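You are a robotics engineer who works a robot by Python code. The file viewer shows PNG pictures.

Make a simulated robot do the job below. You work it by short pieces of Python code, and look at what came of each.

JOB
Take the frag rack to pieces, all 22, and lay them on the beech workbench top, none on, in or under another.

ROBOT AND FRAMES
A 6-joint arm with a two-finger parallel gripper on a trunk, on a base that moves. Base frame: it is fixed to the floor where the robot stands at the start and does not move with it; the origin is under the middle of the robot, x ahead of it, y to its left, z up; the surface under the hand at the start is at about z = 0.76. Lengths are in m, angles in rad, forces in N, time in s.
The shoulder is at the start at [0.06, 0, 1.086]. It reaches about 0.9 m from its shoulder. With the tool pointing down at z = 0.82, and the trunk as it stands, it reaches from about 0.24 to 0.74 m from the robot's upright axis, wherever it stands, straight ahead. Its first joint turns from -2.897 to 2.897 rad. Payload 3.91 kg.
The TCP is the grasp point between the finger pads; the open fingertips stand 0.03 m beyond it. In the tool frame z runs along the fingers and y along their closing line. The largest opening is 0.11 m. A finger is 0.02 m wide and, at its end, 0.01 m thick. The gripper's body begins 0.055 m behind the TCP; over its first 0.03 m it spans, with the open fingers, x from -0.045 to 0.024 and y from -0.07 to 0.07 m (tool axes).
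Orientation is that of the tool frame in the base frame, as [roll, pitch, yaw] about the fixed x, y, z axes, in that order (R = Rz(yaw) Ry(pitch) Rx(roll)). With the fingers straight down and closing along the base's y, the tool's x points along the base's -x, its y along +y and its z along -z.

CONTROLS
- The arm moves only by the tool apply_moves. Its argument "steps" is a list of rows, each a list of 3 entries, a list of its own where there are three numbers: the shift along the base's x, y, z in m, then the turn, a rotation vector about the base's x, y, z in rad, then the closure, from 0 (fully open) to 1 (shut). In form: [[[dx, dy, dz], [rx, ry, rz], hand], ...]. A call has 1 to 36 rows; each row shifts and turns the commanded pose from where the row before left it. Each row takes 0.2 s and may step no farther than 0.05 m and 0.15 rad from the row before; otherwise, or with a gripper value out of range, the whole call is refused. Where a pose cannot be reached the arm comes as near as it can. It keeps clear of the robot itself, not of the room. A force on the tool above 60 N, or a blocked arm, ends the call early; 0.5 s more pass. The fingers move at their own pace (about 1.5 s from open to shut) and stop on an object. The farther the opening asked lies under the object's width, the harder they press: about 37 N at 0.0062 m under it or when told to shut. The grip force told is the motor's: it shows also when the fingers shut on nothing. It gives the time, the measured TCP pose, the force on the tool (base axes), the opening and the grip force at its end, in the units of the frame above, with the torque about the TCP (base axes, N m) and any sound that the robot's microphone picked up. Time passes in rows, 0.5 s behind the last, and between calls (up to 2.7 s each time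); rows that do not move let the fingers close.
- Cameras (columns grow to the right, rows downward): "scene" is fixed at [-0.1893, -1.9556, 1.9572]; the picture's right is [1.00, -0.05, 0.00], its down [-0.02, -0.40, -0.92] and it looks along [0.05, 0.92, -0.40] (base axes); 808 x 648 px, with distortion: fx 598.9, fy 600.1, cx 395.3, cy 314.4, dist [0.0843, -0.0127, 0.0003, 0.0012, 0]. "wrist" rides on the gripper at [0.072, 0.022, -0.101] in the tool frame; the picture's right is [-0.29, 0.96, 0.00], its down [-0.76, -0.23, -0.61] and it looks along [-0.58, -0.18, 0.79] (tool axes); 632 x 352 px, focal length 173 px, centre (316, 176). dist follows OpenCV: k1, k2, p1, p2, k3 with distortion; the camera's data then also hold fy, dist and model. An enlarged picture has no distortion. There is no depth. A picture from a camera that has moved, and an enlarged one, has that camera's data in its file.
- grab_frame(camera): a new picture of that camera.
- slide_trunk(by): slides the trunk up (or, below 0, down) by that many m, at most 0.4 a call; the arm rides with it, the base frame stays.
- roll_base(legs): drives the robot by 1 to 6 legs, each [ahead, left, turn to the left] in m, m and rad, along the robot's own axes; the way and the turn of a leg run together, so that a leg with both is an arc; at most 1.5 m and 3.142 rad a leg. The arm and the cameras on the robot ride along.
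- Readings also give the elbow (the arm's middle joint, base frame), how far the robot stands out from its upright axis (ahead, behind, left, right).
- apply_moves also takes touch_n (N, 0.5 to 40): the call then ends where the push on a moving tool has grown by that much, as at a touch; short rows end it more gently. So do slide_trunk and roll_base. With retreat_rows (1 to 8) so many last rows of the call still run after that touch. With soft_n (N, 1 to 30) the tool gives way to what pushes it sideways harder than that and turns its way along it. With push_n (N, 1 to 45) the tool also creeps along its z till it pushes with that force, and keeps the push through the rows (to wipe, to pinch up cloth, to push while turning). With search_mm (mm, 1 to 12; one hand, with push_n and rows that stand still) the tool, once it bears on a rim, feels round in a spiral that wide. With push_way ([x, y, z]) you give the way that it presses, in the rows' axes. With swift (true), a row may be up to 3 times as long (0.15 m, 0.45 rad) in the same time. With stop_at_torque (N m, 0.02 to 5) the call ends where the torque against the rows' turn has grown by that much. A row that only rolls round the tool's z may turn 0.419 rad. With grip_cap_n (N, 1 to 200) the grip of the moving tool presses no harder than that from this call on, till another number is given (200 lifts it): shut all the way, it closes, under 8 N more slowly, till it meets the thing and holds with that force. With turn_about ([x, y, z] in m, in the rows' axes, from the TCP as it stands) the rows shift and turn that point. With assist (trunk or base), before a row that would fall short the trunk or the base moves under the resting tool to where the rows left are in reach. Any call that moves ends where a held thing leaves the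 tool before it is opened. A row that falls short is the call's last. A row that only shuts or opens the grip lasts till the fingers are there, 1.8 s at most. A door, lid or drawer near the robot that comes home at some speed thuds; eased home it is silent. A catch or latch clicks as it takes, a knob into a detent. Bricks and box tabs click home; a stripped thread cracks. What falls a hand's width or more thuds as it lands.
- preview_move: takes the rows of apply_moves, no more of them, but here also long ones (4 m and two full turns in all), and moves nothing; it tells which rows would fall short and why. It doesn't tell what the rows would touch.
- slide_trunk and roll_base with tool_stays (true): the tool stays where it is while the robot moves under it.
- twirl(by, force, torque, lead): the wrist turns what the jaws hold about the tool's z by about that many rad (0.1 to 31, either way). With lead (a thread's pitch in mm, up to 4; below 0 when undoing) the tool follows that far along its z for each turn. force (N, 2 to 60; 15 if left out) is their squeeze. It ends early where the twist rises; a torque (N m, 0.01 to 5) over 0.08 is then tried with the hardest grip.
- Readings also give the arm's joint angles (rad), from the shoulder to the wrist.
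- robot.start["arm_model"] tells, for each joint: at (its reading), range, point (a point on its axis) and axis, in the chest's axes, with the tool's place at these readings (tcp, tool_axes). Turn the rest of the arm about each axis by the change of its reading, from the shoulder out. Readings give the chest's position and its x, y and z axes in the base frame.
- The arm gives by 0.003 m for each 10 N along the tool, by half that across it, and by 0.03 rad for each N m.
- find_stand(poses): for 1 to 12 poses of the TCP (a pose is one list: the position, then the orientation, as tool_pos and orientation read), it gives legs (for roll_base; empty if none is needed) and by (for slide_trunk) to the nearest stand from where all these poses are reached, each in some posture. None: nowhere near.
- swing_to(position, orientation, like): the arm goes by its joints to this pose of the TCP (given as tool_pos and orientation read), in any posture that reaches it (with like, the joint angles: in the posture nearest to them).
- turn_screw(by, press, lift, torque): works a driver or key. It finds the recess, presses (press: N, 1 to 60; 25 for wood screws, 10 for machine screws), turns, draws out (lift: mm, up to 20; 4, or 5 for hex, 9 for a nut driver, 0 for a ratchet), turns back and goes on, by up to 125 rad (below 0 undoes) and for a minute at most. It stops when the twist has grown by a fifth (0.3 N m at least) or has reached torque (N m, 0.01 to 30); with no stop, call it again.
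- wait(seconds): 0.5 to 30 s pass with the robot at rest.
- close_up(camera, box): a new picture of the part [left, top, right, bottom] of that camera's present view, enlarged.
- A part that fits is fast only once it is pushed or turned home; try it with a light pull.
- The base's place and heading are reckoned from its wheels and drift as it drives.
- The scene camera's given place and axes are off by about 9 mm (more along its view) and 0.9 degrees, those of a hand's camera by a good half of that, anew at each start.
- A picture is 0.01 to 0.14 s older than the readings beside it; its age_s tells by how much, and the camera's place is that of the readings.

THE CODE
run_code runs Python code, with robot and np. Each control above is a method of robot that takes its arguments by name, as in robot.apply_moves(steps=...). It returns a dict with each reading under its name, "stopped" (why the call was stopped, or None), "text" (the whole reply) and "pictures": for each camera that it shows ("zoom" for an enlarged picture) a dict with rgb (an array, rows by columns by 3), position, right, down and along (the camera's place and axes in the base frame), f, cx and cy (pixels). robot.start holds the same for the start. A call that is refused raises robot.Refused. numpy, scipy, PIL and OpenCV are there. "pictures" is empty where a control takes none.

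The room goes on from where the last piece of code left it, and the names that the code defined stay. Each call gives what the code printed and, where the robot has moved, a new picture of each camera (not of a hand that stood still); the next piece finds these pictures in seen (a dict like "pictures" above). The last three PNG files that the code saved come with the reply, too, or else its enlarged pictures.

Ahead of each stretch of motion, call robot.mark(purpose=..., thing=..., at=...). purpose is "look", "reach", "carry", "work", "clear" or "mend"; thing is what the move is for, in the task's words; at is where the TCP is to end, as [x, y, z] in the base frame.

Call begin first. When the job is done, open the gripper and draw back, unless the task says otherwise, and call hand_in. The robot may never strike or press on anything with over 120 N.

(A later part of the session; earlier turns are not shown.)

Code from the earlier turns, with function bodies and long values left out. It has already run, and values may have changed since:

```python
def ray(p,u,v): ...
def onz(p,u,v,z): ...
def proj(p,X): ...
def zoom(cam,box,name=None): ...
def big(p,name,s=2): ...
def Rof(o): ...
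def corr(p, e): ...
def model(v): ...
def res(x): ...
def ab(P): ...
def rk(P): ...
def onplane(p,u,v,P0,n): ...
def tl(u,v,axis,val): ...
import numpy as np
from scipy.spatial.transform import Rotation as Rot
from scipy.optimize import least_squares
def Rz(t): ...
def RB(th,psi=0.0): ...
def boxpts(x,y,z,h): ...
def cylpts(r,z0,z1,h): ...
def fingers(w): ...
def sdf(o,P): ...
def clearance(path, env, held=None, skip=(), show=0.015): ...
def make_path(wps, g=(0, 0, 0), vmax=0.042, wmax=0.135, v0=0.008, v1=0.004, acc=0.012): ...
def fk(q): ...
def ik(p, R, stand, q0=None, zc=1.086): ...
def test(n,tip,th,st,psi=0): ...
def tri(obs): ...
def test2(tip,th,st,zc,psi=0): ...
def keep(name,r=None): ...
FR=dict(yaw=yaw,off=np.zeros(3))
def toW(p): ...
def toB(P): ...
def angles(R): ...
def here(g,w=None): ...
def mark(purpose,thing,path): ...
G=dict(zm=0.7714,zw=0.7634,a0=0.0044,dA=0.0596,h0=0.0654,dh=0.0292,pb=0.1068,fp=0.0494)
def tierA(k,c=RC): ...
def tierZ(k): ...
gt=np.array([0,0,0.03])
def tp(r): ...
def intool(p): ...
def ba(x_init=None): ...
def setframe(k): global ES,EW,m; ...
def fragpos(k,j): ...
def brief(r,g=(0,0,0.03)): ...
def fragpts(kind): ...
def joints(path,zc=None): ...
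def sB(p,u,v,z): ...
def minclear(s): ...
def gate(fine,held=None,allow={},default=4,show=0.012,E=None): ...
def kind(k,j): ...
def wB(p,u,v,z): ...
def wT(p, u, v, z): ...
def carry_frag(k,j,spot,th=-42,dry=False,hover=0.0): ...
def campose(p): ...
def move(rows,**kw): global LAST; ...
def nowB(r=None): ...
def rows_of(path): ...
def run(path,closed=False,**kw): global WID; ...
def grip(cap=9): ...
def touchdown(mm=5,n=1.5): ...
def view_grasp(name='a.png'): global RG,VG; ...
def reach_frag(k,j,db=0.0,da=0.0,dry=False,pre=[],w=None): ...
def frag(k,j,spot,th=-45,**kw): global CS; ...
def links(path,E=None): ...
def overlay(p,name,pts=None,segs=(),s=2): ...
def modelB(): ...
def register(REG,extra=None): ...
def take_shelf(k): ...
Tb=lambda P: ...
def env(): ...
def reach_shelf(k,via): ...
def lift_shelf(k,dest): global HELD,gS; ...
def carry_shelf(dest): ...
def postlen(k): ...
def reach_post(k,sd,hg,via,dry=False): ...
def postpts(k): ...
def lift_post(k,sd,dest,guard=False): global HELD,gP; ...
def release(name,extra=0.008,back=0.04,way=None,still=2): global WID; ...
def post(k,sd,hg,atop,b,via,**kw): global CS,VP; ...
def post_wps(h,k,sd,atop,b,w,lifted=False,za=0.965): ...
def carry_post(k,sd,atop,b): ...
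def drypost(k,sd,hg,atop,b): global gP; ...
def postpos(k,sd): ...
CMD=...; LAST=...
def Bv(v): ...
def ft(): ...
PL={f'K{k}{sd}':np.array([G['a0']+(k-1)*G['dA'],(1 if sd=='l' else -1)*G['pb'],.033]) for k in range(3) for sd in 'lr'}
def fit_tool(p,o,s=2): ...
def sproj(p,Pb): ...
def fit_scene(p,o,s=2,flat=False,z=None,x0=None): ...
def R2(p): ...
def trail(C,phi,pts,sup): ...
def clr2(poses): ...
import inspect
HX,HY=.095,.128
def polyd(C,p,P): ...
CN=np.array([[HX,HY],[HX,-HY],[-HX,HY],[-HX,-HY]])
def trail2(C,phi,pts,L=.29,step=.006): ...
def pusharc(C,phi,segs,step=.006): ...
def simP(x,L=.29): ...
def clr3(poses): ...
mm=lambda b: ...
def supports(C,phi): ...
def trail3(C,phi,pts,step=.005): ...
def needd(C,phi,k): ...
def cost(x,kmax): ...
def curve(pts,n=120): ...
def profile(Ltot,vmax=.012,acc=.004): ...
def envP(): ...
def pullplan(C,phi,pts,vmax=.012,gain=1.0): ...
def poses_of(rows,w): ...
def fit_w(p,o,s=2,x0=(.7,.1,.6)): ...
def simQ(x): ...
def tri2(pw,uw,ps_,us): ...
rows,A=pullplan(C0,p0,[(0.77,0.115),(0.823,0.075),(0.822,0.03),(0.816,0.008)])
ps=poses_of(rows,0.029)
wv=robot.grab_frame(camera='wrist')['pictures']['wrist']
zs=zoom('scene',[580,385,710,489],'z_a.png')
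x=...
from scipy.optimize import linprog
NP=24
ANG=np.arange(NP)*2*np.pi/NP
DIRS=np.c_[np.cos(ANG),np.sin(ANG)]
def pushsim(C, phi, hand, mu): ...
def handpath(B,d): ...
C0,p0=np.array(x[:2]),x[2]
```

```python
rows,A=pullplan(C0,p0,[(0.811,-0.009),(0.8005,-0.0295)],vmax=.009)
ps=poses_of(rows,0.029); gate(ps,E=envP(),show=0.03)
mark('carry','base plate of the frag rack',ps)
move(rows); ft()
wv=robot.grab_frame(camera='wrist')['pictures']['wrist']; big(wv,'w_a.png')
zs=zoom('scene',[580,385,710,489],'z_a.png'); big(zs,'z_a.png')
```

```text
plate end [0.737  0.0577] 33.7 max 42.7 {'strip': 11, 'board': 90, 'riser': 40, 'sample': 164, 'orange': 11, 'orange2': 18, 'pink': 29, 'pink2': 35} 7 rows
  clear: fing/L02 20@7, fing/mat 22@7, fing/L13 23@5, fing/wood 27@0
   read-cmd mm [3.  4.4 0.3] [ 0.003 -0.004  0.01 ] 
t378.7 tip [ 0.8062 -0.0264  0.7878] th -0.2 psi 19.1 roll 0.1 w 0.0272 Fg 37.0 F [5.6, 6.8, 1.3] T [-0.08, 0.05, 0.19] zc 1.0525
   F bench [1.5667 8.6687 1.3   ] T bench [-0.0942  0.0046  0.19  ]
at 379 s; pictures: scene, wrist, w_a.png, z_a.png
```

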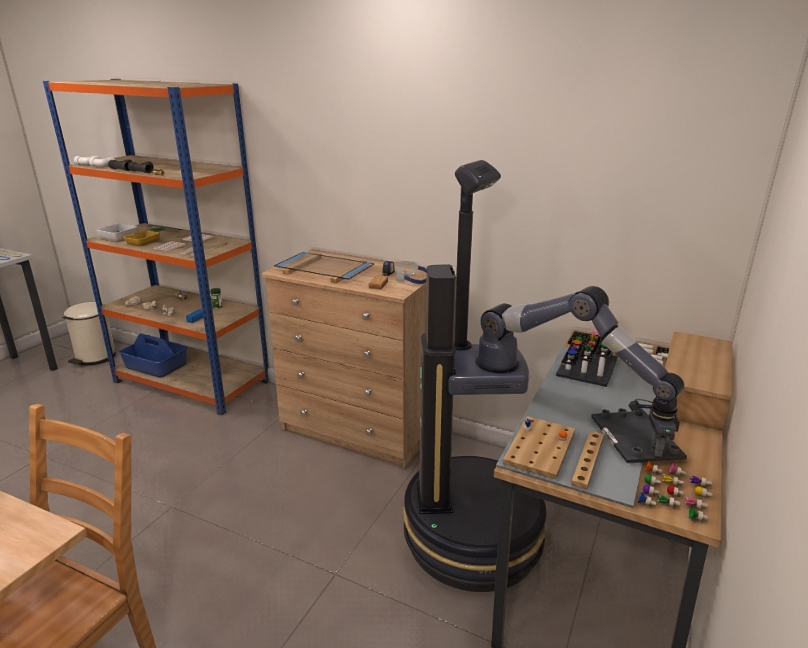

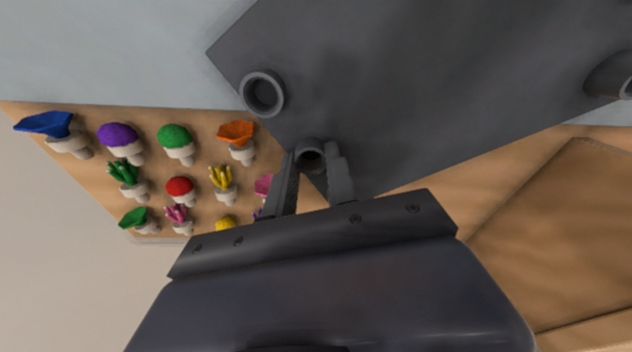

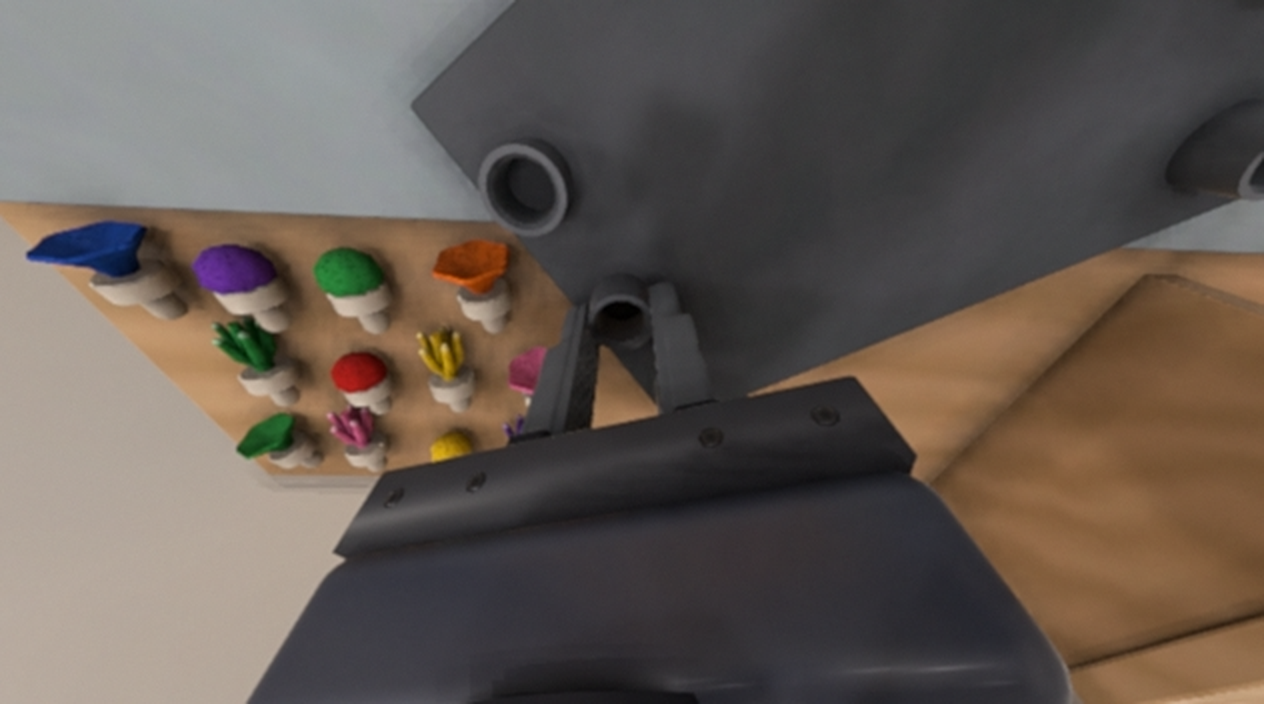

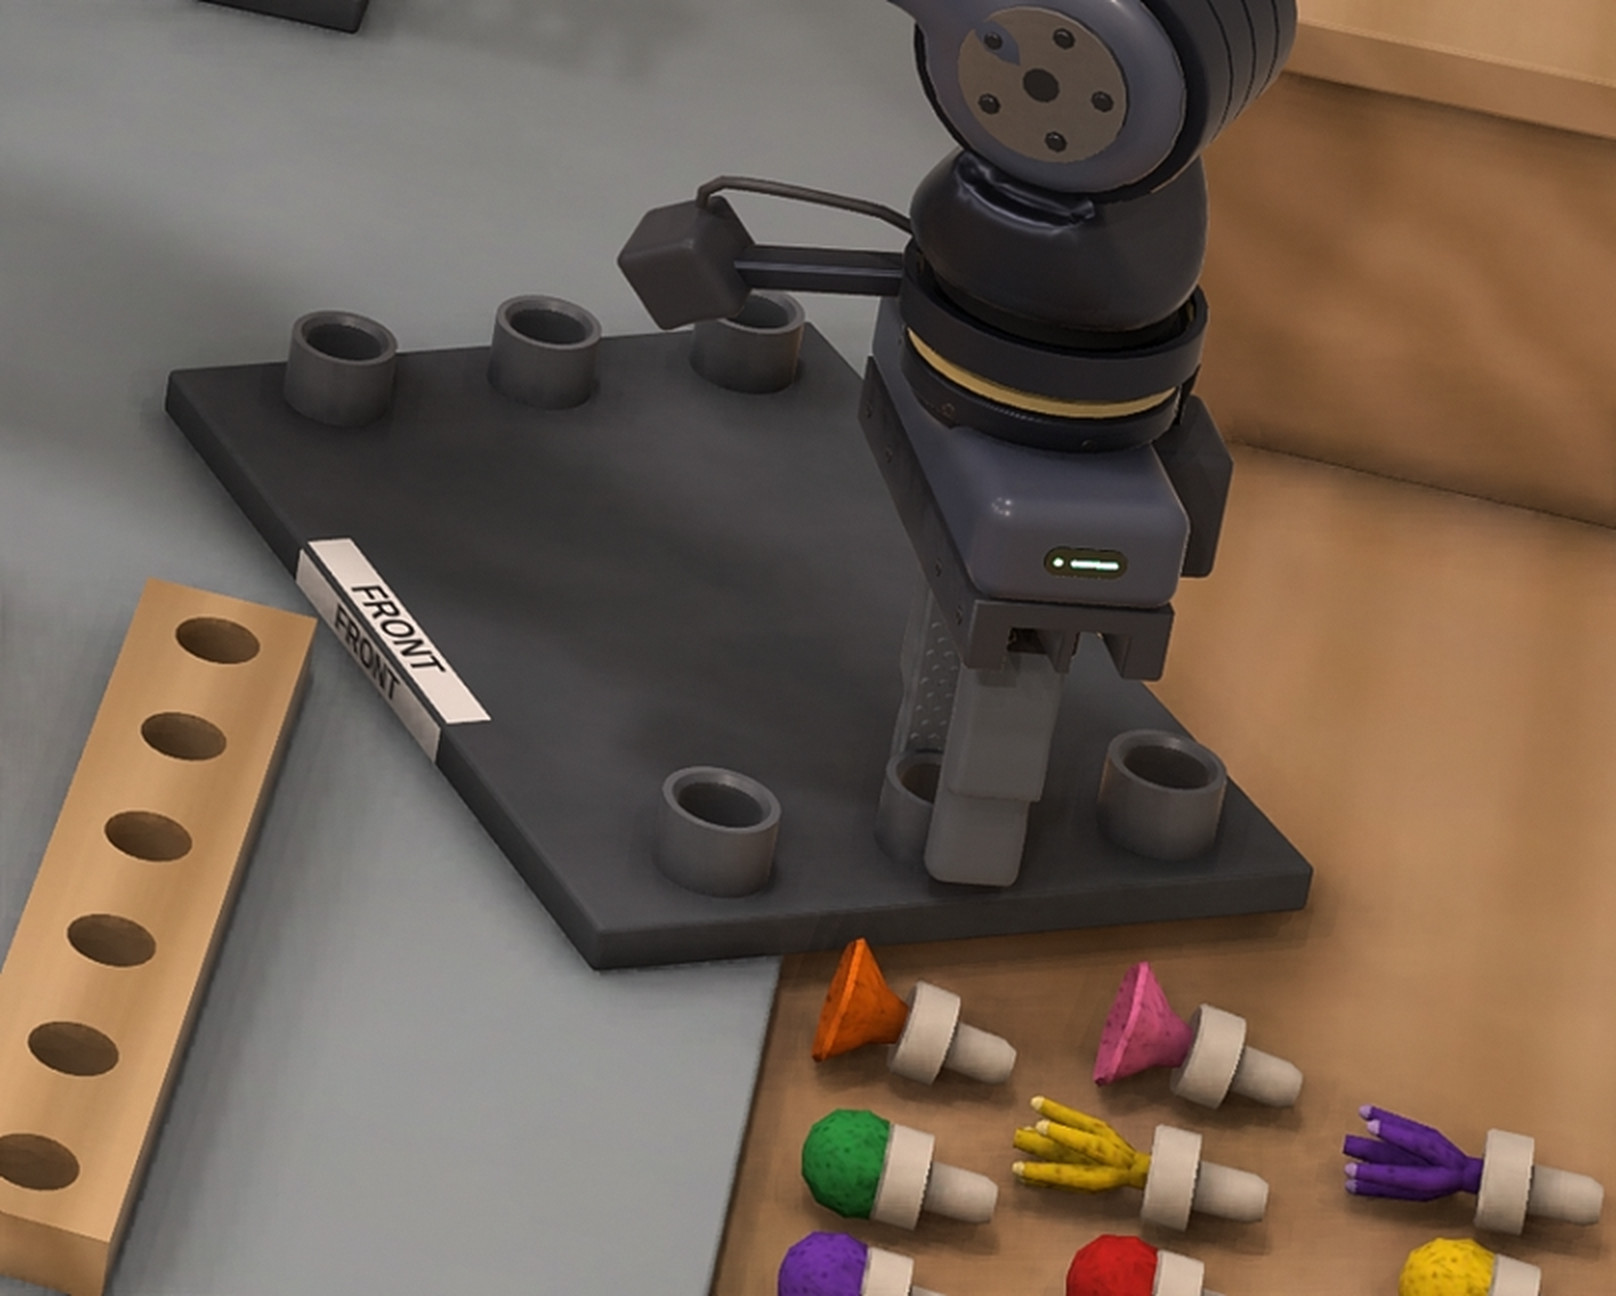

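```python
x,PP=fit_scene(zs,{'K0r':(720,798),'K2r':(1167,761),'K0l':(344,335),'K1l':(548,320),'Pfrb':(595,969),'Pfrt':(597,930),'Pbrb':(1307,908),'Pbrt':(1312,867),'Pflt':(169,373),'Pflb':(166,409),'Pblt':(815,323)},flat=True,z=G['zm'],x0=[.74,.06,.6])
xw=fit_w(wv,{'K0r':(524,188),'K1r':(619,317),'Pfrt':(412,105)},x0=x)
C0,p0=np.array(x[:2]),x[2]; print(mm(clr3([(C0,p0)])))
print('strip corner in plate axes',(np.array([.6465,.002])-C0)@R2(p0))
for s1,k1,d in ((.07,5.5,.02),(.075,5.5,.02),(.08,5.0,.02)):
    B=[(C0,p0)]+pusharc(C0,p0,[(s1,k1)],.004); C_,p_=B[-1]; s2=(0.873-C_[0])/np.cos(p_/2); B+=pusharc(C_,p_,[(s2,p_/s2)],.004); print(s1,k1,'nominal',B[-1][0],mm(clr3(B)))
    for mu in (0,.3,.8):
        o=pushsim(C0,p0,handpath(B,d),mu); print('   mu',mu,o[-1][0],np.degrees(o[-1][1]).round(1),'max lag',np.degrees(max(abs(a[1]-b[1]) for a,b in zip(o,B[1:]))).round(1),mm(clr3(o)))
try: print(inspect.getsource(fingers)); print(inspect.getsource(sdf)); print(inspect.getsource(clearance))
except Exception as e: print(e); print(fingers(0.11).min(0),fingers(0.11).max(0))
print(gt)
```

```text
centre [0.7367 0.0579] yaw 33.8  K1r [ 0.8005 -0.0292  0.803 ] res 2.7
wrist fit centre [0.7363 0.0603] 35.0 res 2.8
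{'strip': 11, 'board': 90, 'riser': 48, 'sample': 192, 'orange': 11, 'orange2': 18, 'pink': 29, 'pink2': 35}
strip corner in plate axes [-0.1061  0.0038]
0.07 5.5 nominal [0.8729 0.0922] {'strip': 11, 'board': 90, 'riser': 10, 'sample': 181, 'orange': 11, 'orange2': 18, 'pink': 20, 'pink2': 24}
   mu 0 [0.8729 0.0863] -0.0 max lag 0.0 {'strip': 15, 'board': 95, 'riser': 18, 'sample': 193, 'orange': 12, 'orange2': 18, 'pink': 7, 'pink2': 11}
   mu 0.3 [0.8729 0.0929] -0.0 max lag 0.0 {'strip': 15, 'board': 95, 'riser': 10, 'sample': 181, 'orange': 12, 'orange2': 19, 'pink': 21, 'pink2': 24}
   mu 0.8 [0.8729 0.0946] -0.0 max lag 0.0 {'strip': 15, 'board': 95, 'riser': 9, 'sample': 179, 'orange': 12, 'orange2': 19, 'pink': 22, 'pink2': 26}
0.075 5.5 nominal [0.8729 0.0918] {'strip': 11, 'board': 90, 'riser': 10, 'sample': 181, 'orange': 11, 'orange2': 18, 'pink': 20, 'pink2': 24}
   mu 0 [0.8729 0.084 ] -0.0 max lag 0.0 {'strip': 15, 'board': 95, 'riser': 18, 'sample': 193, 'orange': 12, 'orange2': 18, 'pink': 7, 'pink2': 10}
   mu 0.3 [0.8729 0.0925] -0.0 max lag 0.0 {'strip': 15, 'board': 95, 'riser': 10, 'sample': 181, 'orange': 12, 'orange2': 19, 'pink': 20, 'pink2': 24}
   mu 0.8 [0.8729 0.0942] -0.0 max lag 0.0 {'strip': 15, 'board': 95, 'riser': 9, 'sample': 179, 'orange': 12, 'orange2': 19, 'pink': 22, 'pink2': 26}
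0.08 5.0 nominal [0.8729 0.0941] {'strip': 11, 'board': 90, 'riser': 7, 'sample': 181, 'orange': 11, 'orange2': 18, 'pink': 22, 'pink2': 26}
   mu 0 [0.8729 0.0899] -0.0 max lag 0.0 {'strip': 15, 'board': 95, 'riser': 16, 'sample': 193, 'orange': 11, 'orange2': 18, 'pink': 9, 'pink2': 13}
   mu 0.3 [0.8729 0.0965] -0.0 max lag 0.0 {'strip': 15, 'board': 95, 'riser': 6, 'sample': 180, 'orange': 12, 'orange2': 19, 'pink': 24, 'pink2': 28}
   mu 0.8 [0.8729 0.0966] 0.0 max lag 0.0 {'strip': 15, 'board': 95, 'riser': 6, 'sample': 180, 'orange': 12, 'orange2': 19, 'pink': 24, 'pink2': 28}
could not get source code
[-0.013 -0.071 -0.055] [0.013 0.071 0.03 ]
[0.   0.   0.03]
at 379 s; pictures: none, as the robot has not moved
```

```python
def envQ(C,p):
    E=envP()
    for k in ('K0r','K1r','K2r','K0l','K1l','K2l'):
        q=C+R2(p)@PL[k][:2]; E[k]=('c',(q[0],q[1]),*env()['smpK0r'][2:])
    return E
print(env()['smpK0r'])
E=envQ(C0,p0); E['strip']=('b',(.6,-.28,.77),(.6465,.002,.788))
H0=C0+R2(p0)@[-0.110,0.020]; print('H0',H0)
h=here(gt,0.044); print(h)
ps_=[(h[0],h[1]+.003,h[2],h[3],h[4],0.044),(h[0]-.002,h[1]+.003,0.822,0,h[4],0.046,.014),(H0[0],H0[1],0.826,0,p0,0.11,.02),(H0[0],H0[1],0.793,0,p0,0.11)]
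path,fine=make_path(ps_,g=gt,vmax=.03,v0=.005,v1=.004,acc=.008)
gate(fine,E=E,allow={'K1r':-1},show=0.025)
for q in path: print(q[0],np.degrees(angles(q[1])).round(1),round(q[2],3))
print(rows_of(path)[:2])
```

```text
('c', (np.float64(0.44976217539128355), np.float64(0.37353611222555533)), 0.0148, np.float64(0.7699904418155363), np.float64(0.8029904418155364))
H0 [0.6342 0.0133]
(np.float64(0.80393154929474), np.float64(-0.029743528416183548), np.float64(0.78754981510552), np.float64(-0.028378684453505502), np.float64(18.637038514873307), 0.044)
  clear: fing/strip 5@48, fing/K1r 6@3, fing/L02 17@0, fing/K0r 20@16, fing/mat 21@0, fing/L13 21@0, fing/K0l 24@43
[ 0.8039 -0.0267  0.8175] [  -1.6 1067.8] 0.044
[ 0.8035 -0.0267  0.825 ] [  -1.3 1067.8] 0.044
[ 0.8028 -0.0267  0.8369] [  -0.7 1067.8] 0.045
[ 0.7997 -0.0261  0.8458] [  -0.3 1051.9] 0.047
[ 0.7896 -0.0238  0.8512] [ -0.1 991.1] 0.051
[ 0.7713 -0.0194  0.8527] [ -0.  879.1] 0.058
[ 0.7464 -0.0135  0.8533] [ -0.  725.8] 0.067
[ 0.7218 -0.0076  0.8539] [ -0.  573.9] 0.077
[ 0.6999 -0.0024  0.8544] [ -0. 439.] 0.085
[0.6808 0.0022 0.8549] [ -0.  321.2] 0.092
[0.6645 0.0061 0.8553] [ -0.  220.4] 0.098
[0.6509 0.0093 0.8556] [ -0.  136.7] 0.104
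[0.6404 0.0118 0.8533] [-0.  72.4] 0.108
[0.635  0.0131 0.8458] [-0.  38.6] 0.11
[0.6342 0.0133 0.8354] [-0.  33.8] 0.11
[0.6342 0.0133 0.8278] [-0.  33.8] 0.11
[0.6342 0.0133 0.823 ] [-0.  33.8] 0.11
[[[0.0010897392269377804, 0.00282894197569461, 0.007466060463733104], [2.5040511560613336e-05, 0.00010452016410062313, -2.9000835995602036e-10], 0.5960596284624786], [[-0.0005959306303293666, 0.0003353106903296599, 0.011861792483798816], [3.1344873724365275e-05, 0.00016763552299474293, -2.7755575956965385e-17], 0.5897993158762138]]
at 379 s; pictures: none, as the robot has not moved
```

```python
Z=Rz(FR['yaw']); c=float(1-0.044/0.11); pd=float(np.degrees(p0))
sh=np.array([0.0012,0.003,0]); keepC=CMD[0].copy(); CMD[0]=CMD[0]+Z@sh
h=here(gt,0.044)
ps_=[h,(h[0]-.002,h[1],0.822,0,h[4],0.046,.014),(H0[0],H0[1],0.826,0,pd,0.11,.02),(H0[0],H0[1],0.794,0,pd,0.11)]
path,fine=make_path(ps_,g=gt,vmax=.03,v0=.005,v1=.004,acc=.008); rows=rows_of(path); CMD[0]=keepC
gate(fine,E=E,allow={'K1r':2},show=0.025)
rows=[[list(map(float,Z@sh/2)),[0,0,0],c]]*2+rows
print(robot.preview_move(steps=rows)['text'])
mark('reach','front edge of the base plate',path)
move(rows); WID=0.11; ft()
wv=robot.grab_frame(camera='wrist')['pictures']['wrist']; big(wv,'w_a.png')
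zs=zoom('scene',[580,385,710,489],'z_a.png'); big(zs,'z_a.png')
```

```text
clear: fing/K1r 6@3, fing/strip 12@48, fing/L02 17@0, fing/K0r 20@17, fing/L13 20@0, fing/mat 22@0
every row is in reach
   read-cmd mm [ 0.9 -0.6 -2.4] [ 0.002  0.002 -0.002] 
t382.8 tip [0.635  0.0127 0.7916] th 0.1 psi 33.7 roll 0.1 w 0.1075 Fg 0.1 F [-0.4, -0.8, 0.3] T [0.02, 0.02, 0.0] zc 1.0533
   F bench [ 0.0416 -0.8935  0.3   ] T bench [0.0077 0.0272 0.    ]
at 383 s; pictures: scene, wrist, w_a.png, z_a.png
```

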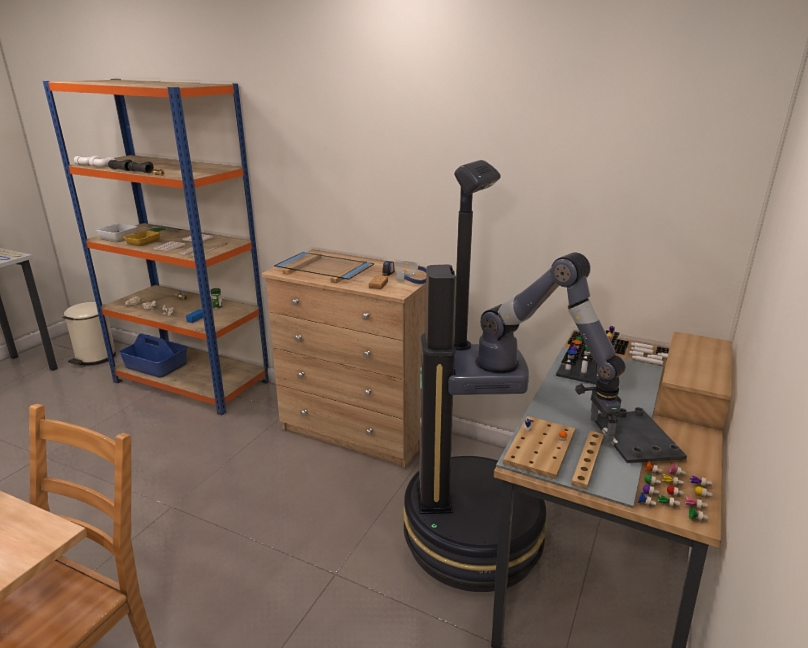

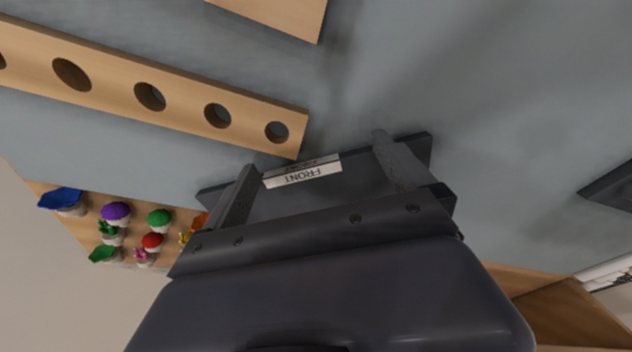

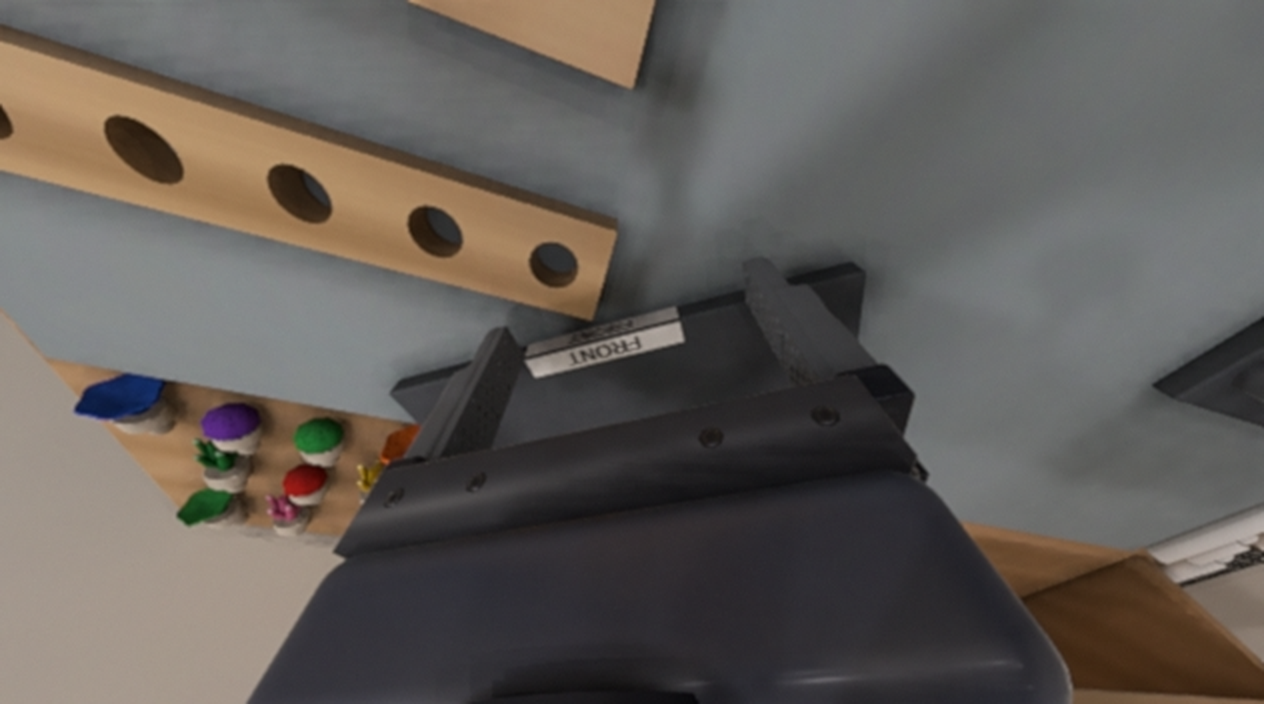

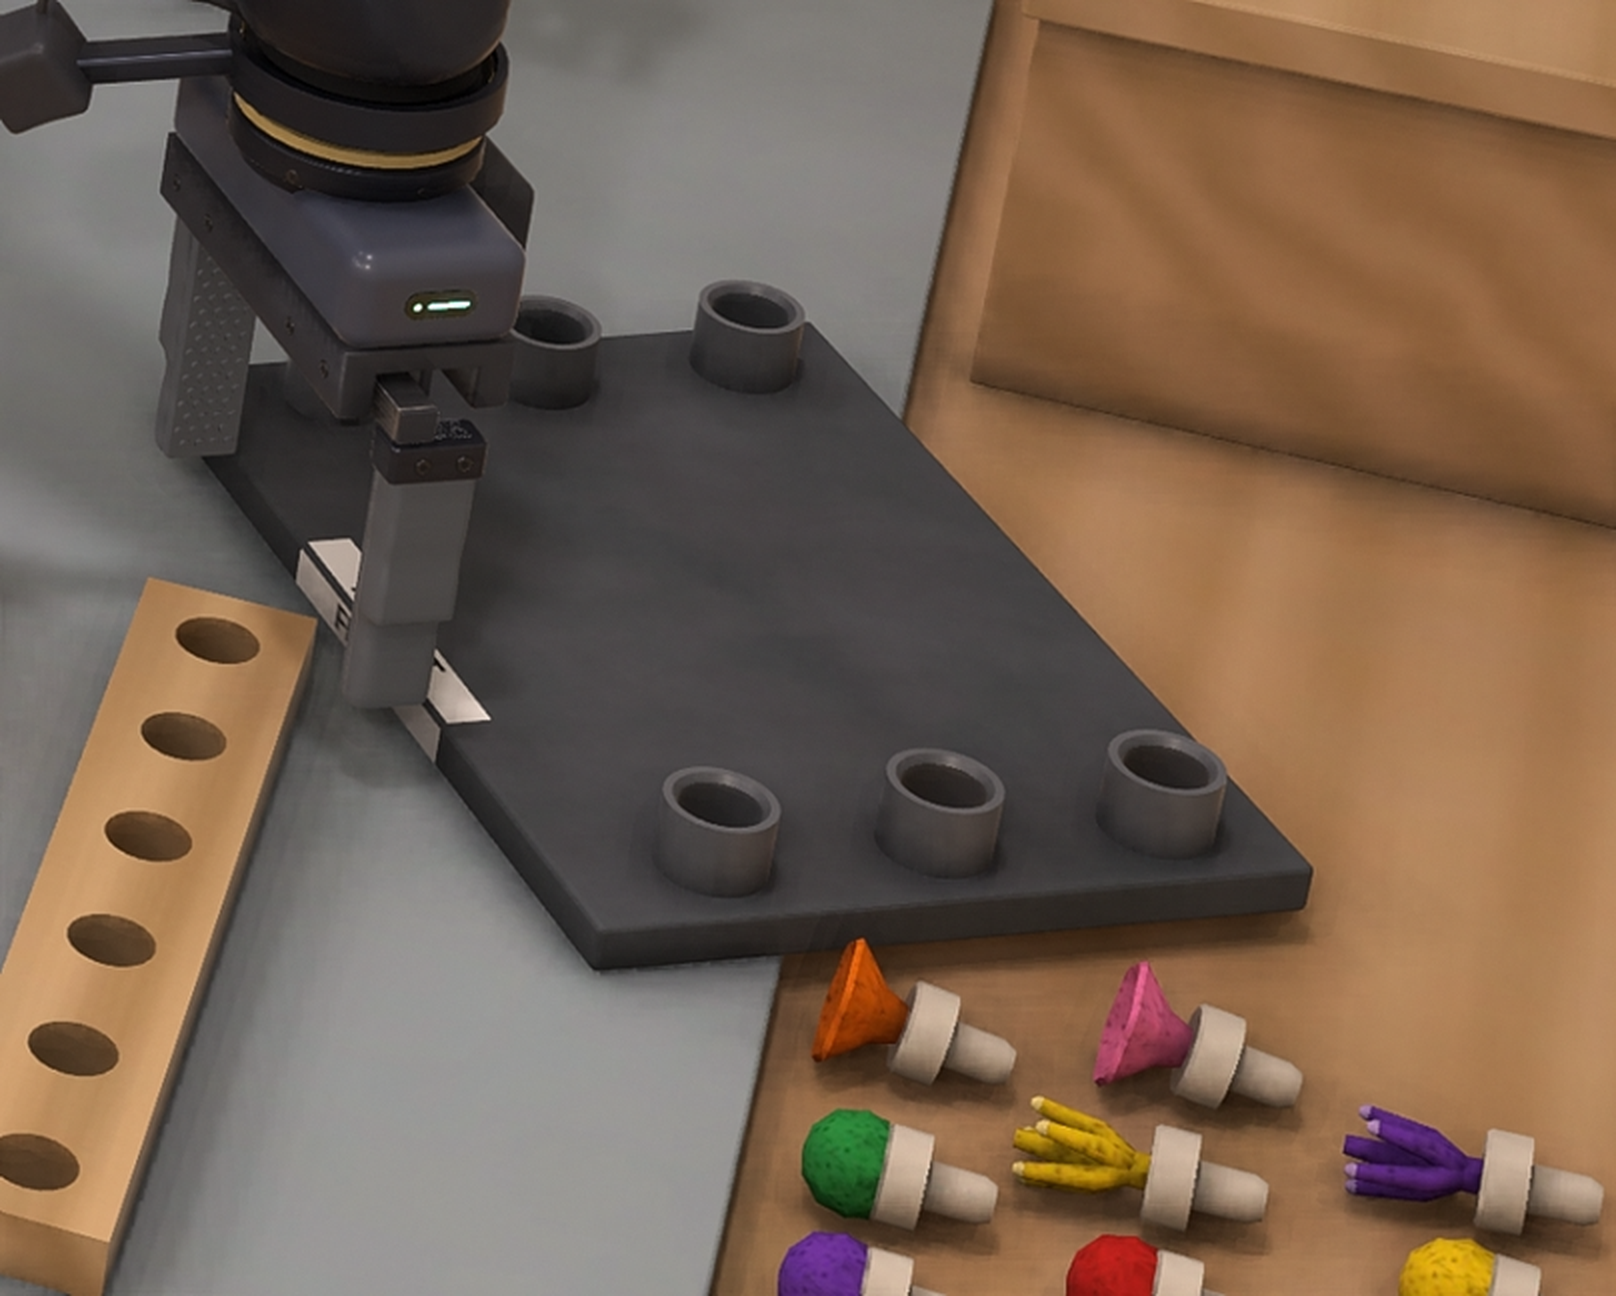

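```python
xw=fit_w(wv,{'Pfrt':(391,393),'Pflt':(864,272),'Pfrb':(401,378),'Pflb':(852,263)},x0=x)
pm,Rm_=nowB(LAST); tipm=pm+Rm_@gt
for nm,xx_ in (('wrist',xw),('scene',x)):
    print(nm,[np.round(((tipm+Rm_@[-.010,s*.059,0])[:2]-xx_[:2])@R2(xx_[2])+[HX,0],4) for s in (-1,1)])
print('strip corner',wB(wv,591/2,320/2,.786),'finger trailing corner',tipm+Rm_@[.010,-.054,0])
# scene check of fingertip height
for nm,P in (('R outer lead',[-.010,-.0638,0]),('R outer trail',[.010,-.0638,0]),('L inner lead',[-.010,.0538,0]),('L inner trail',[.010,.0538,0])):
    print(nm,2*sproj(zs,tipm+Rm_@P))
print('CMD tip',here(gt))
```

```text
wrist fit centre [0.7378 0.0595] 33.8 res 0.8
wrist [array([-0.0066, -0.0407]), array([-0.0063,  0.0773])]
scene [array([-0.0047, -0.04  ]), array([-0.0045,  0.078 ])]
strip corner [ 0.6458 -0.0006  0.786 ] finger trailing corner [ 0.6567 -0.0377  0.7915]
R outer lead [433.3623 705.6192]
R outer trail [359.4729 711.7156]
L inner lead [241.7791 454.6974]
L inner trail [171.545  460.2233]
CMD tip (np.float64(0.6344035597376791), np.float64(0.013160925065877424), np.float64(0.7934000100517323), np.float64(0.02861484645000511), np.float64(33.77568390888373), 0.11)
at 383 s; pictures: none, as the robot has not moved
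```

```python
def pushrows(B,d,z0,zs_,lead=0.003,pre=(),vmax=.009,acc=.003):
    # B: plate poses; hand centre rides at (-HX-0.010+lead, d) of the plate
    Hs=np.array([[*(c+R2(p)@[-HX-.010+lead,d]),p] for c,p in B]); Zs=np.linspace(zs_[0],zs_[1],len(Hs))
    Q=np.vstack([*pre,np.c_[Hs[:,:2],Zs,Hs[:,2]]]); s=np.r_[0,np.cumsum(np.linalg.norm(np.diff(Q[:,:3],axis=0),axis=1))]
    u=profile(s[-1],vmax,acc); Qr=np.column_stack([np.interp(u,s,Q[:,k]) for k in range(4)]); D=np.diff(Qr,axis=0)
    return [[list(map(float,Rz(FR['yaw'])@dd[:3])),[0,0,float(dd[3])],0.0] for dd in D],Qr
C0,p0=np.array([0.7371,0.0585]),np.radians(33.8)
B=[(C0,p0)]+pusharc(C0,p0,[(.062,5.5)],.003); print(B[-1][0],np.degrees(B[-1][1]),mm(clr3(B)))
t_=tipm.copy(); n_=np.array([np.cos(p0),np.sin(p0)]); dd=((t_[:2]-C0)@R2(p0))[1]; print('d',dd)
pre=[np.r_[t_,p0],np.r_[t_[:2],0.779,p0],np.r_[t_[:2]+.002*n_,0.7755,p0]]
rows,Qr=pushrows(B,dd,None,(0.7750,0.7750),pre=pre); print(Qr)
ps=poses_of(rows,0.108); E=envP(); E['strip']=('b',(.6,-.28,.77),(.6465,.002,.788)); gate(ps,E=E,allow={'mat':2},show=0.03)
print(robot.preview_move(steps=rows)['text'])
mark('work','push the base plate onto the bare bench top',ps)
move(rows); ft()
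wv=robot.grab_frame(camera='wrist')['pictures']['wrist']; big(wv,'w_a.png')
zs=zoom('scene',[600,385,730,489],'z_a.png'); big(zs,'z_a.png')
```

```text
[0.7935 0.0836] 14.262139186038914 {'strip': 12, 'board': 90, 'riser': 9, 'sample': 182, 'orange': 12, 'orange2': 18, 'pink': 22, 'pink2': 27}
d 0.018754976848201193
[[0.635  0.0127 0.7916 0.5899]
 [0.635  0.0127 0.7893 0.5899]
 [0.635  0.0127 0.784  0.5899]
 [0.6363 0.0136 0.7763 0.5899]
 [0.6427 0.0187 0.775  0.583 ]
 [0.6471 0.0262 0.775  0.5441]
 [0.6519 0.0335 0.775  0.5053]
 [0.6569 0.0407 0.775  0.4665]
 [0.6623 0.0476 0.775  0.4276]
 [0.6678 0.0544 0.775  0.3888]
 [0.6737 0.0609 0.775  0.3499]
 [0.6798 0.0671 0.775  0.3111]
 [0.6852 0.0724 0.775  0.2774]
 [0.6887 0.0755 0.775  0.2567]
 [0.69   0.0767 0.775  0.2489]]
  clear: fing/mat 7@4, fing/strip 10@2, fing/wood 17@4
every row is in reach
   read-cmd mm [-2.6 -1.  -1.8] [ 0.     0.007 -0.002] 
t385.9 tip [0.6866 0.076  0.775 ] th 0.4 psi 14.1 roll -0.0 w 0.1099 Fg 0.0 F [-7.6, 2.1, 0.2] T [0.04, 0.24, 0.33] zc 1.0533
   F bench [-7.6578 -1.8783  0.2   ] T bench [-0.0823  0.229   0.33  ]
at 386 s; pictures: scene, wrist, w_a.png, z_a.png
```

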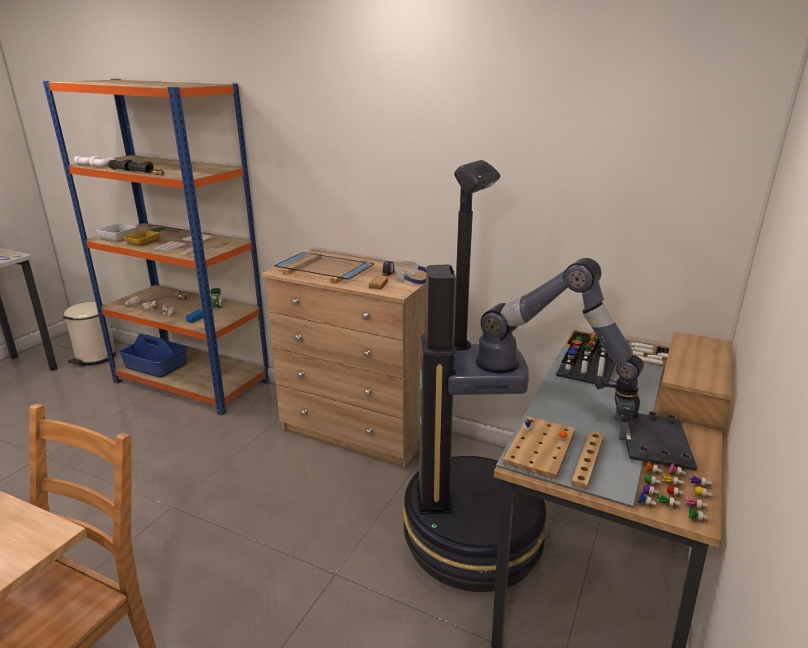

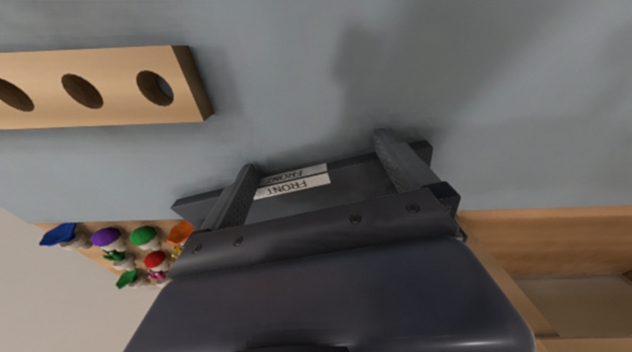

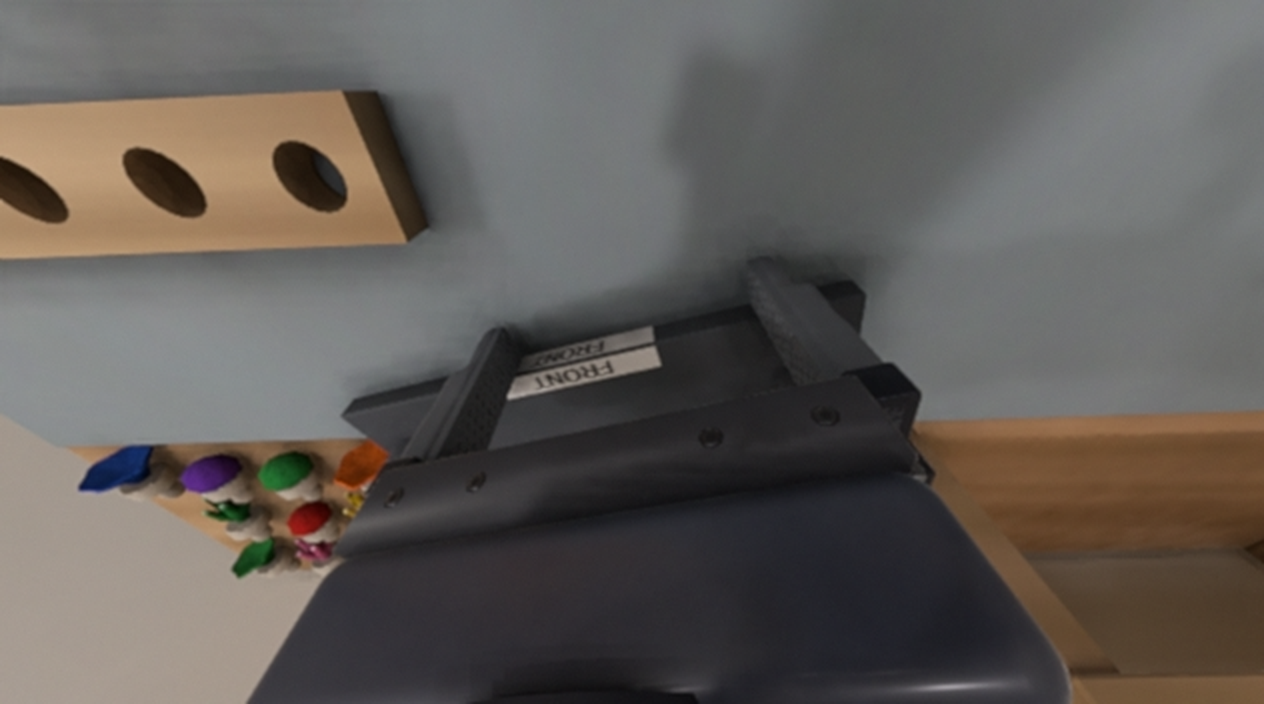

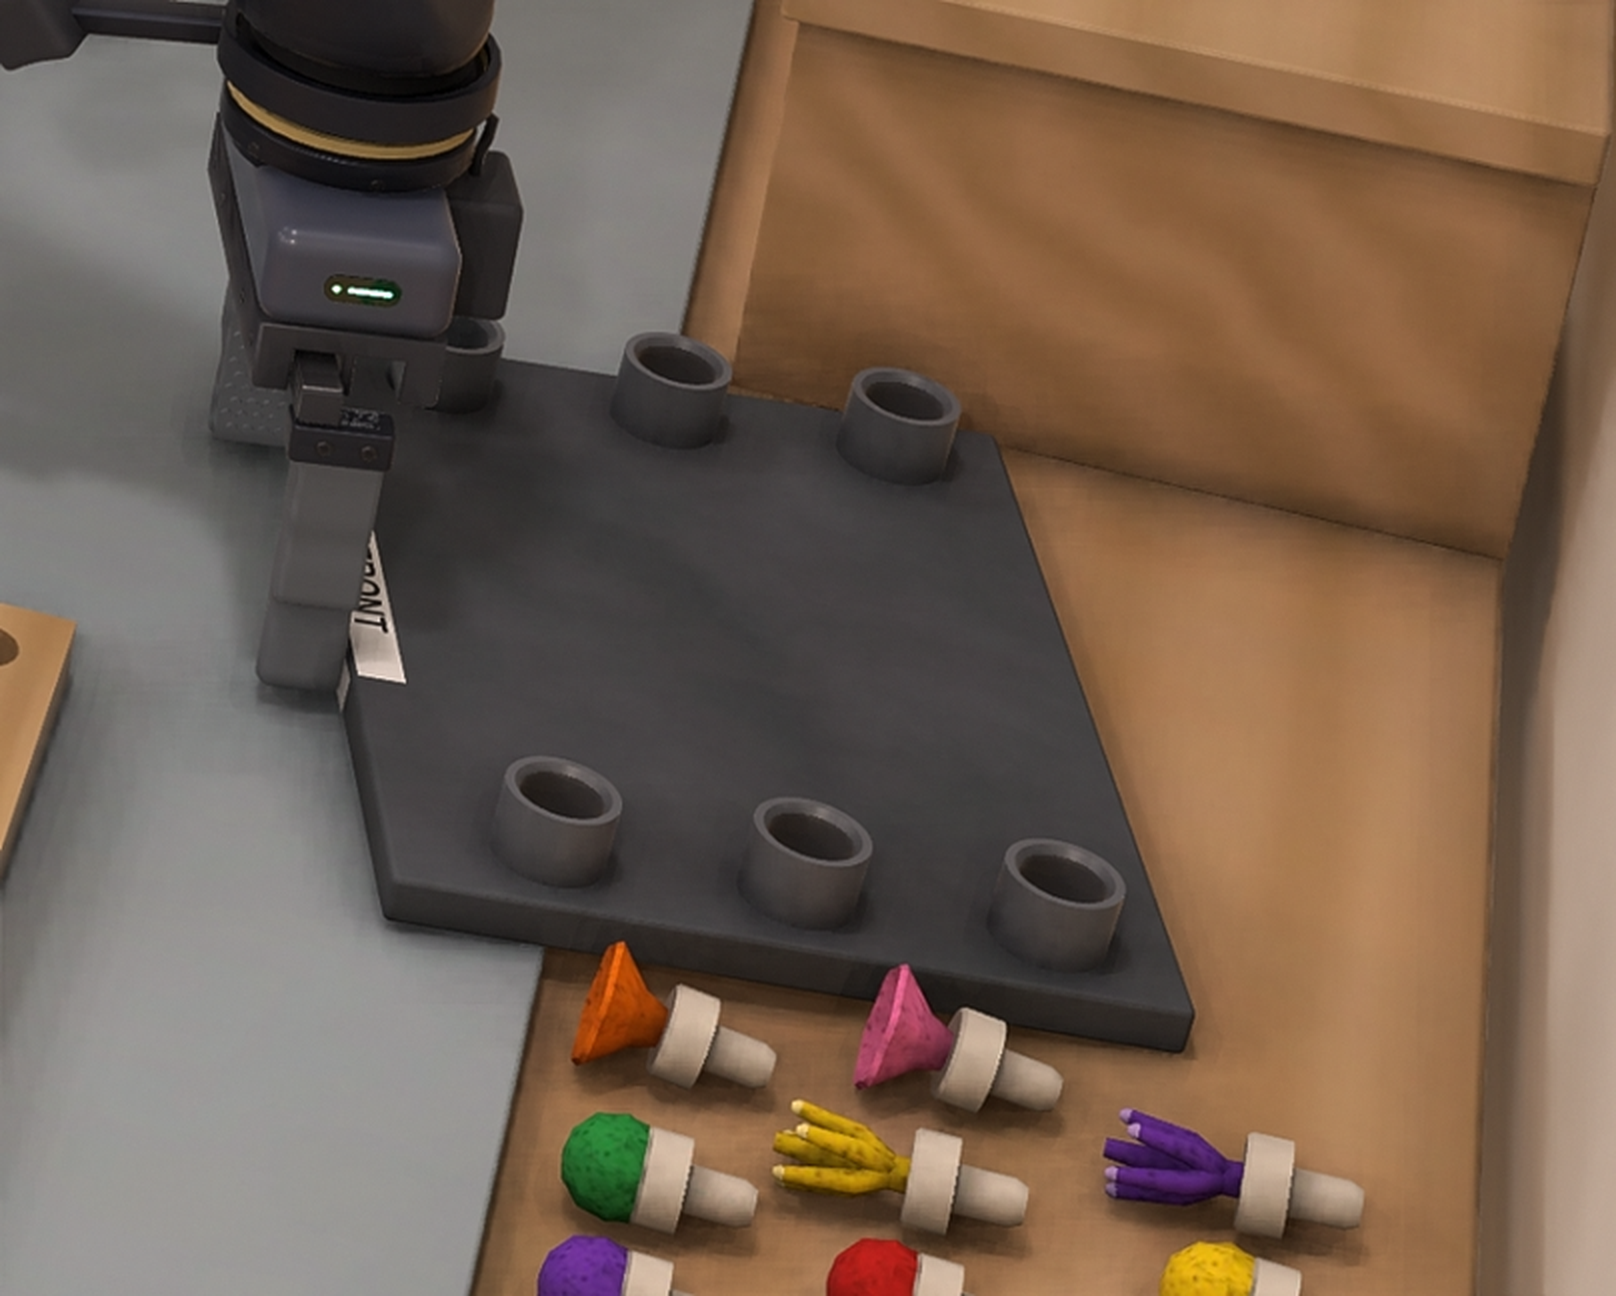

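```python
def fit_tilt(p,o,x0,s=2):
    # plate resting on the mat edge, tilted about that edge (pitch about b)
    def T(x,P):
        q=Rz(x[2])@P+[x[0]-.772,x[1],0]; return Rot.from_rotvec([0,x[3],0]).apply(q)+[.772,0,G['zm']]
    f=lambda x: np.concatenate([sproj(p,T(x,PL[k]))-np.array(uv)/s for k,uv in o.items()])
    r=least_squares(f,np.array(x0),x_scale=.01); x=r.x
    print('centre',x[:2],'yaw',np.degrees(x[2]).round(1),'tilt',np.degrees(x[3]).round(1),'res',np.abs(r.fun).max().round(1),{k:T(x,PL[k]).round(4) for k in ('Pfrb','Pflb','Pbrb','Pblb')}); return x
xt=fit_tilt(zs,{'K0r':(562,790),'K1r':(812,831),'K2r':(1064,874),'K1l':(677,361),'K2l':(905,396),'Pfrb':(386,919),'Pfrt':(393,877),'Pbrb':(1185,1052),'Pbrt':(1195,1010),'Pblt':(996,436)},[.79,.08,.25,.07])
C0,p0=xt[:2].copy(),xt[2]; print(mm(clr3([(C0,p0)])))
pm,Rm_=nowB(LAST); tipm=pm+Rm_@gt; print('tip in plate axes',(tipm[:2]-C0)@R2(p0), 'psi',np.degrees(angles(Rm_)[1]) if abs(angles(Rm_)[1])<3.2 else angles(Rm_)[1])
for s1,k1 in ((.06,None),(.07,None),(.078,None)):
    B=[(C0,p0)]+pusharc(C0,p0,[(s1,p0/s1)],.003); C_,p_=B[-1]; B+=pusharc(C_,p_,[(max(.002,.876-C_[0]),0)],.003); print(s1,B[-1][0],mm(clr3(B)))
```

```text
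centre [0.7937 0.0689] yaw 14.3 tilt 3.7 res 2.3 {'Pfrb': array([ 0.7334, -0.0786,  0.7725]), 'Pflb': array([0.6703, 0.1695, 0.7765]), 'Pbrb': array([ 0.9171, -0.0316,  0.7607]), 'Pblb': array([0.854 , 0.2164, 0.7648])}
{'strip': 64, 'board': 153, 'riser': 24, 'sample': 196, 'orange': 13, 'orange2': 17, 'pink': 8, 'pink2': 13}
tip in plate axes [-0.1021  0.0334] psi 14.125526966880013
0.06 [0.876  0.0764] {'strip': 64, 'board': 153, 'riser': 24, 'sample': 194, 'orange': 13, 'orange2': 17, 'pink': 6, 'pink2': 9}
0.07 [0.876  0.0776] {'strip': 64, 'board': 153, 'riser': 24, 'sample': 195, 'orange': 13, 'orange2': 17, 'pink': 7, 'pink2': 10}
0.078 [0.876  0.0786] {'strip': 64, 'board': 153, 'riser': 24, 'sample': 195, 'orange': 13, 'orange2': 17, 'pink': 7, 'pink2': 11}
at 386 s; pictures: none, as the robot has not moved
```

```python
dd=0.0334
for s0,s1,pe in ((.02,.06,1),(.03,.05,1),(.04,.04,1),(.035,.045,2),(.03,.05,2.5)):
    pe=np.radians(pe)
    B=[(C0,p0)]+pusharc(C0,p0,[(s0,0),(s1,(p0-pe)/s1)],.003); print(s0,s1,'nominal',B[-1][0],mm(clr3(B)))
    for mu in (0,.15):
        o=pushsim(C0,p0,handpath(B,dd),mu); c_=mm(clr3(o[2:])); print('   mu',mu,o[-1][0],np.degrees(o[-1][1]).round(1),'lag',np.degrees(max(abs(a[1]-b[1]) for a,b in zip(o,B[1:]))).round(1),{k:c_[k] for k in ('riser','orange','pink','pink2')},'a range',(CN@R2(o[-1][1]).T+o[-1][0])[:,0].round(3))
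```

```text
0.02 0.06 nominal [0.8724 0.0818] {'strip': 64, 'board': 153, 'riser': 19, 'sample': 196, 'orange': 13, 'orange2': 17, 'pink': 8, 'pink2': 12}
   mu 0 [0.8723 0.0886] 1.0 lag 0.0 {'riser': 21, 'orange': 10, 'pink': 6, 'pink2': 10} a range [0.965 0.97  0.775 0.78 ]
   mu 0.15 [0.8724 0.0837] 1.0 lag 0.0 {'riser': 19, 'orange': 13, 'pink': 8, 'pink2': 13} a range [0.965 0.97  0.775 0.78 ]
0.03 0.05 nominal [0.8722 0.083 ] {'strip': 64, 'board': 153, 'riser': 17, 'sample': 196, 'orange': 13, 'orange2': 17, 'pink': 8, 'pink2': 13}
   mu 0 [0.8721 0.0881] 1.0 lag 0.0 {'riser': 19, 'orange': 9, 'pink': 4, 'pink2': 9} a range [0.965 0.969 0.775 0.779]
   mu 0.15 [0.8722 0.0858] 1.0 lag 0.0 {'riser': 17, 'orange': 13, 'pink': 8, 'pink2': 13} a range [0.965 0.969 0.775 0.779]
0.04 0.04 nominal [0.872  0.0841] {'strip': 64, 'board': 153, 'riser': 14, 'sample': 196, 'orange': 13, 'orange2': 17, 'pink': 8, 'pink2': 13}
   mu 0 [0.8719 0.0924] 1.0 lag 0.1 {'riser': 18, 'orange': 8, 'pink': 3, 'pink2': 8} a range [0.965 0.969 0.775 0.779]
   mu 0.15 [0.8738 0.0892] 2.2 lag 1.2 {'riser': 14, 'orange': 13, 'pink': 8, 'pink2': 13} a range [0.964 0.974 0.774 0.784]
0.035 0.045 nominal [0.8721 0.0839] {'strip': 64, 'board': 153, 'riser': 15, 'sample': 196, 'orange': 13, 'orange2': 17, 'pink': 8, 'pink2': 13}
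   mu 0 [0.872  0.0876] 2.0 lag 0.0 {'riser': 19, 'orange': 8, 'pink': 4, 'pink2': 8} a range [0.962 0.971 0.773 0.781]
   mu 0.15 [0.872  0.0872] 2.0 lag 0.0 {'riser': 15, 'orange': 13, 'pink': 8, 'pink2': 13} a range [0.962 0.971 0.773 0.781]
0.03 0.05 nominal [0.8722 0.0836] {'strip': 64, 'board': 153, 'riser': 17, 'sample': 196, 'orange': 13, 'orange2': 17, 'pink': 8, 'pink2': 13}
   mu 0 [0.872  0.0873] 2.5 lag 0.0 {'riser': 19, 'orange': 9, 'pink': 4, 'pink2': 9} a range [0.961 0.972 0.772 0.783]
   mu 0.15 [0.872  0.0865] 2.5 lag 0.0 {'riser': 17, 'orange': 13, 'pink': 8, 'pink2': 13} a range [0.961 0.973 0.772 0.783]
at 386 s; pictures: none, as the robot has not moved
```

```python
B=[(C0,p0)]+pusharc(C0,p0,[(.025,0),(.032,np.radians(7.3)/.032)],.003); print(B[-1][0],np.degrees(B[-1][1]),mm(clr3(B)))
lead=float(((tipm[:2]-C0)@R2(p0))[0]+HX+.010)
rows,Qr=pushrows(B,dd,None,(0.7750,0.7735),lead=lead); print(Qr[[0,-1]])
ps=poses_of(rows,0.11); gate(ps,E=E,allow={'mat':1},show=0.04)
print(robot.preview_move(steps=rows)['text'])
mark('work','push the base plate onto the bare bench top',ps)
move(rows); ft()
wv=robot.grab_frame(camera='wrist')['pictures']['wrist']; big(wv,'w_a.png')
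zs=zoom('scene',[600,385,730,489],'z_a.png'); big(zs,'z_a.png')
```

```text
[0.8494 0.081 ] 7.006588383438584 {'strip': 64, 'board': 153, 'riser': 18, 'sample': 196, 'orange': 13, 'orange2': 17, 'pink': 8, 'pink2': 13}
[[0.6866 0.076  0.775  0.2497]
 [0.744  0.1017 0.7735 0.1223]]
  clear: fing/mat 5@10, fing/wood 15@10
every row is in reach
   read-cmd mm [-1.3 -1.  -2.9] [ 0.003  0.009 -0.001] 
t388.3 tip [0.7445 0.1014 0.7719] th 0.7 psi 6.8 roll -0.0 w 0.1099 Fg 0.0 F [-8.4, 2.9, 0.8] T [0.1, 0.25, -0.03] zc 1.0533
   F bench [-8.7466 -1.5708  0.8   ] T bench [-0.0348  0.267  -0.03  ]
at 388 s; pictures: scene, wrist, w_a.png, z_a.png
```

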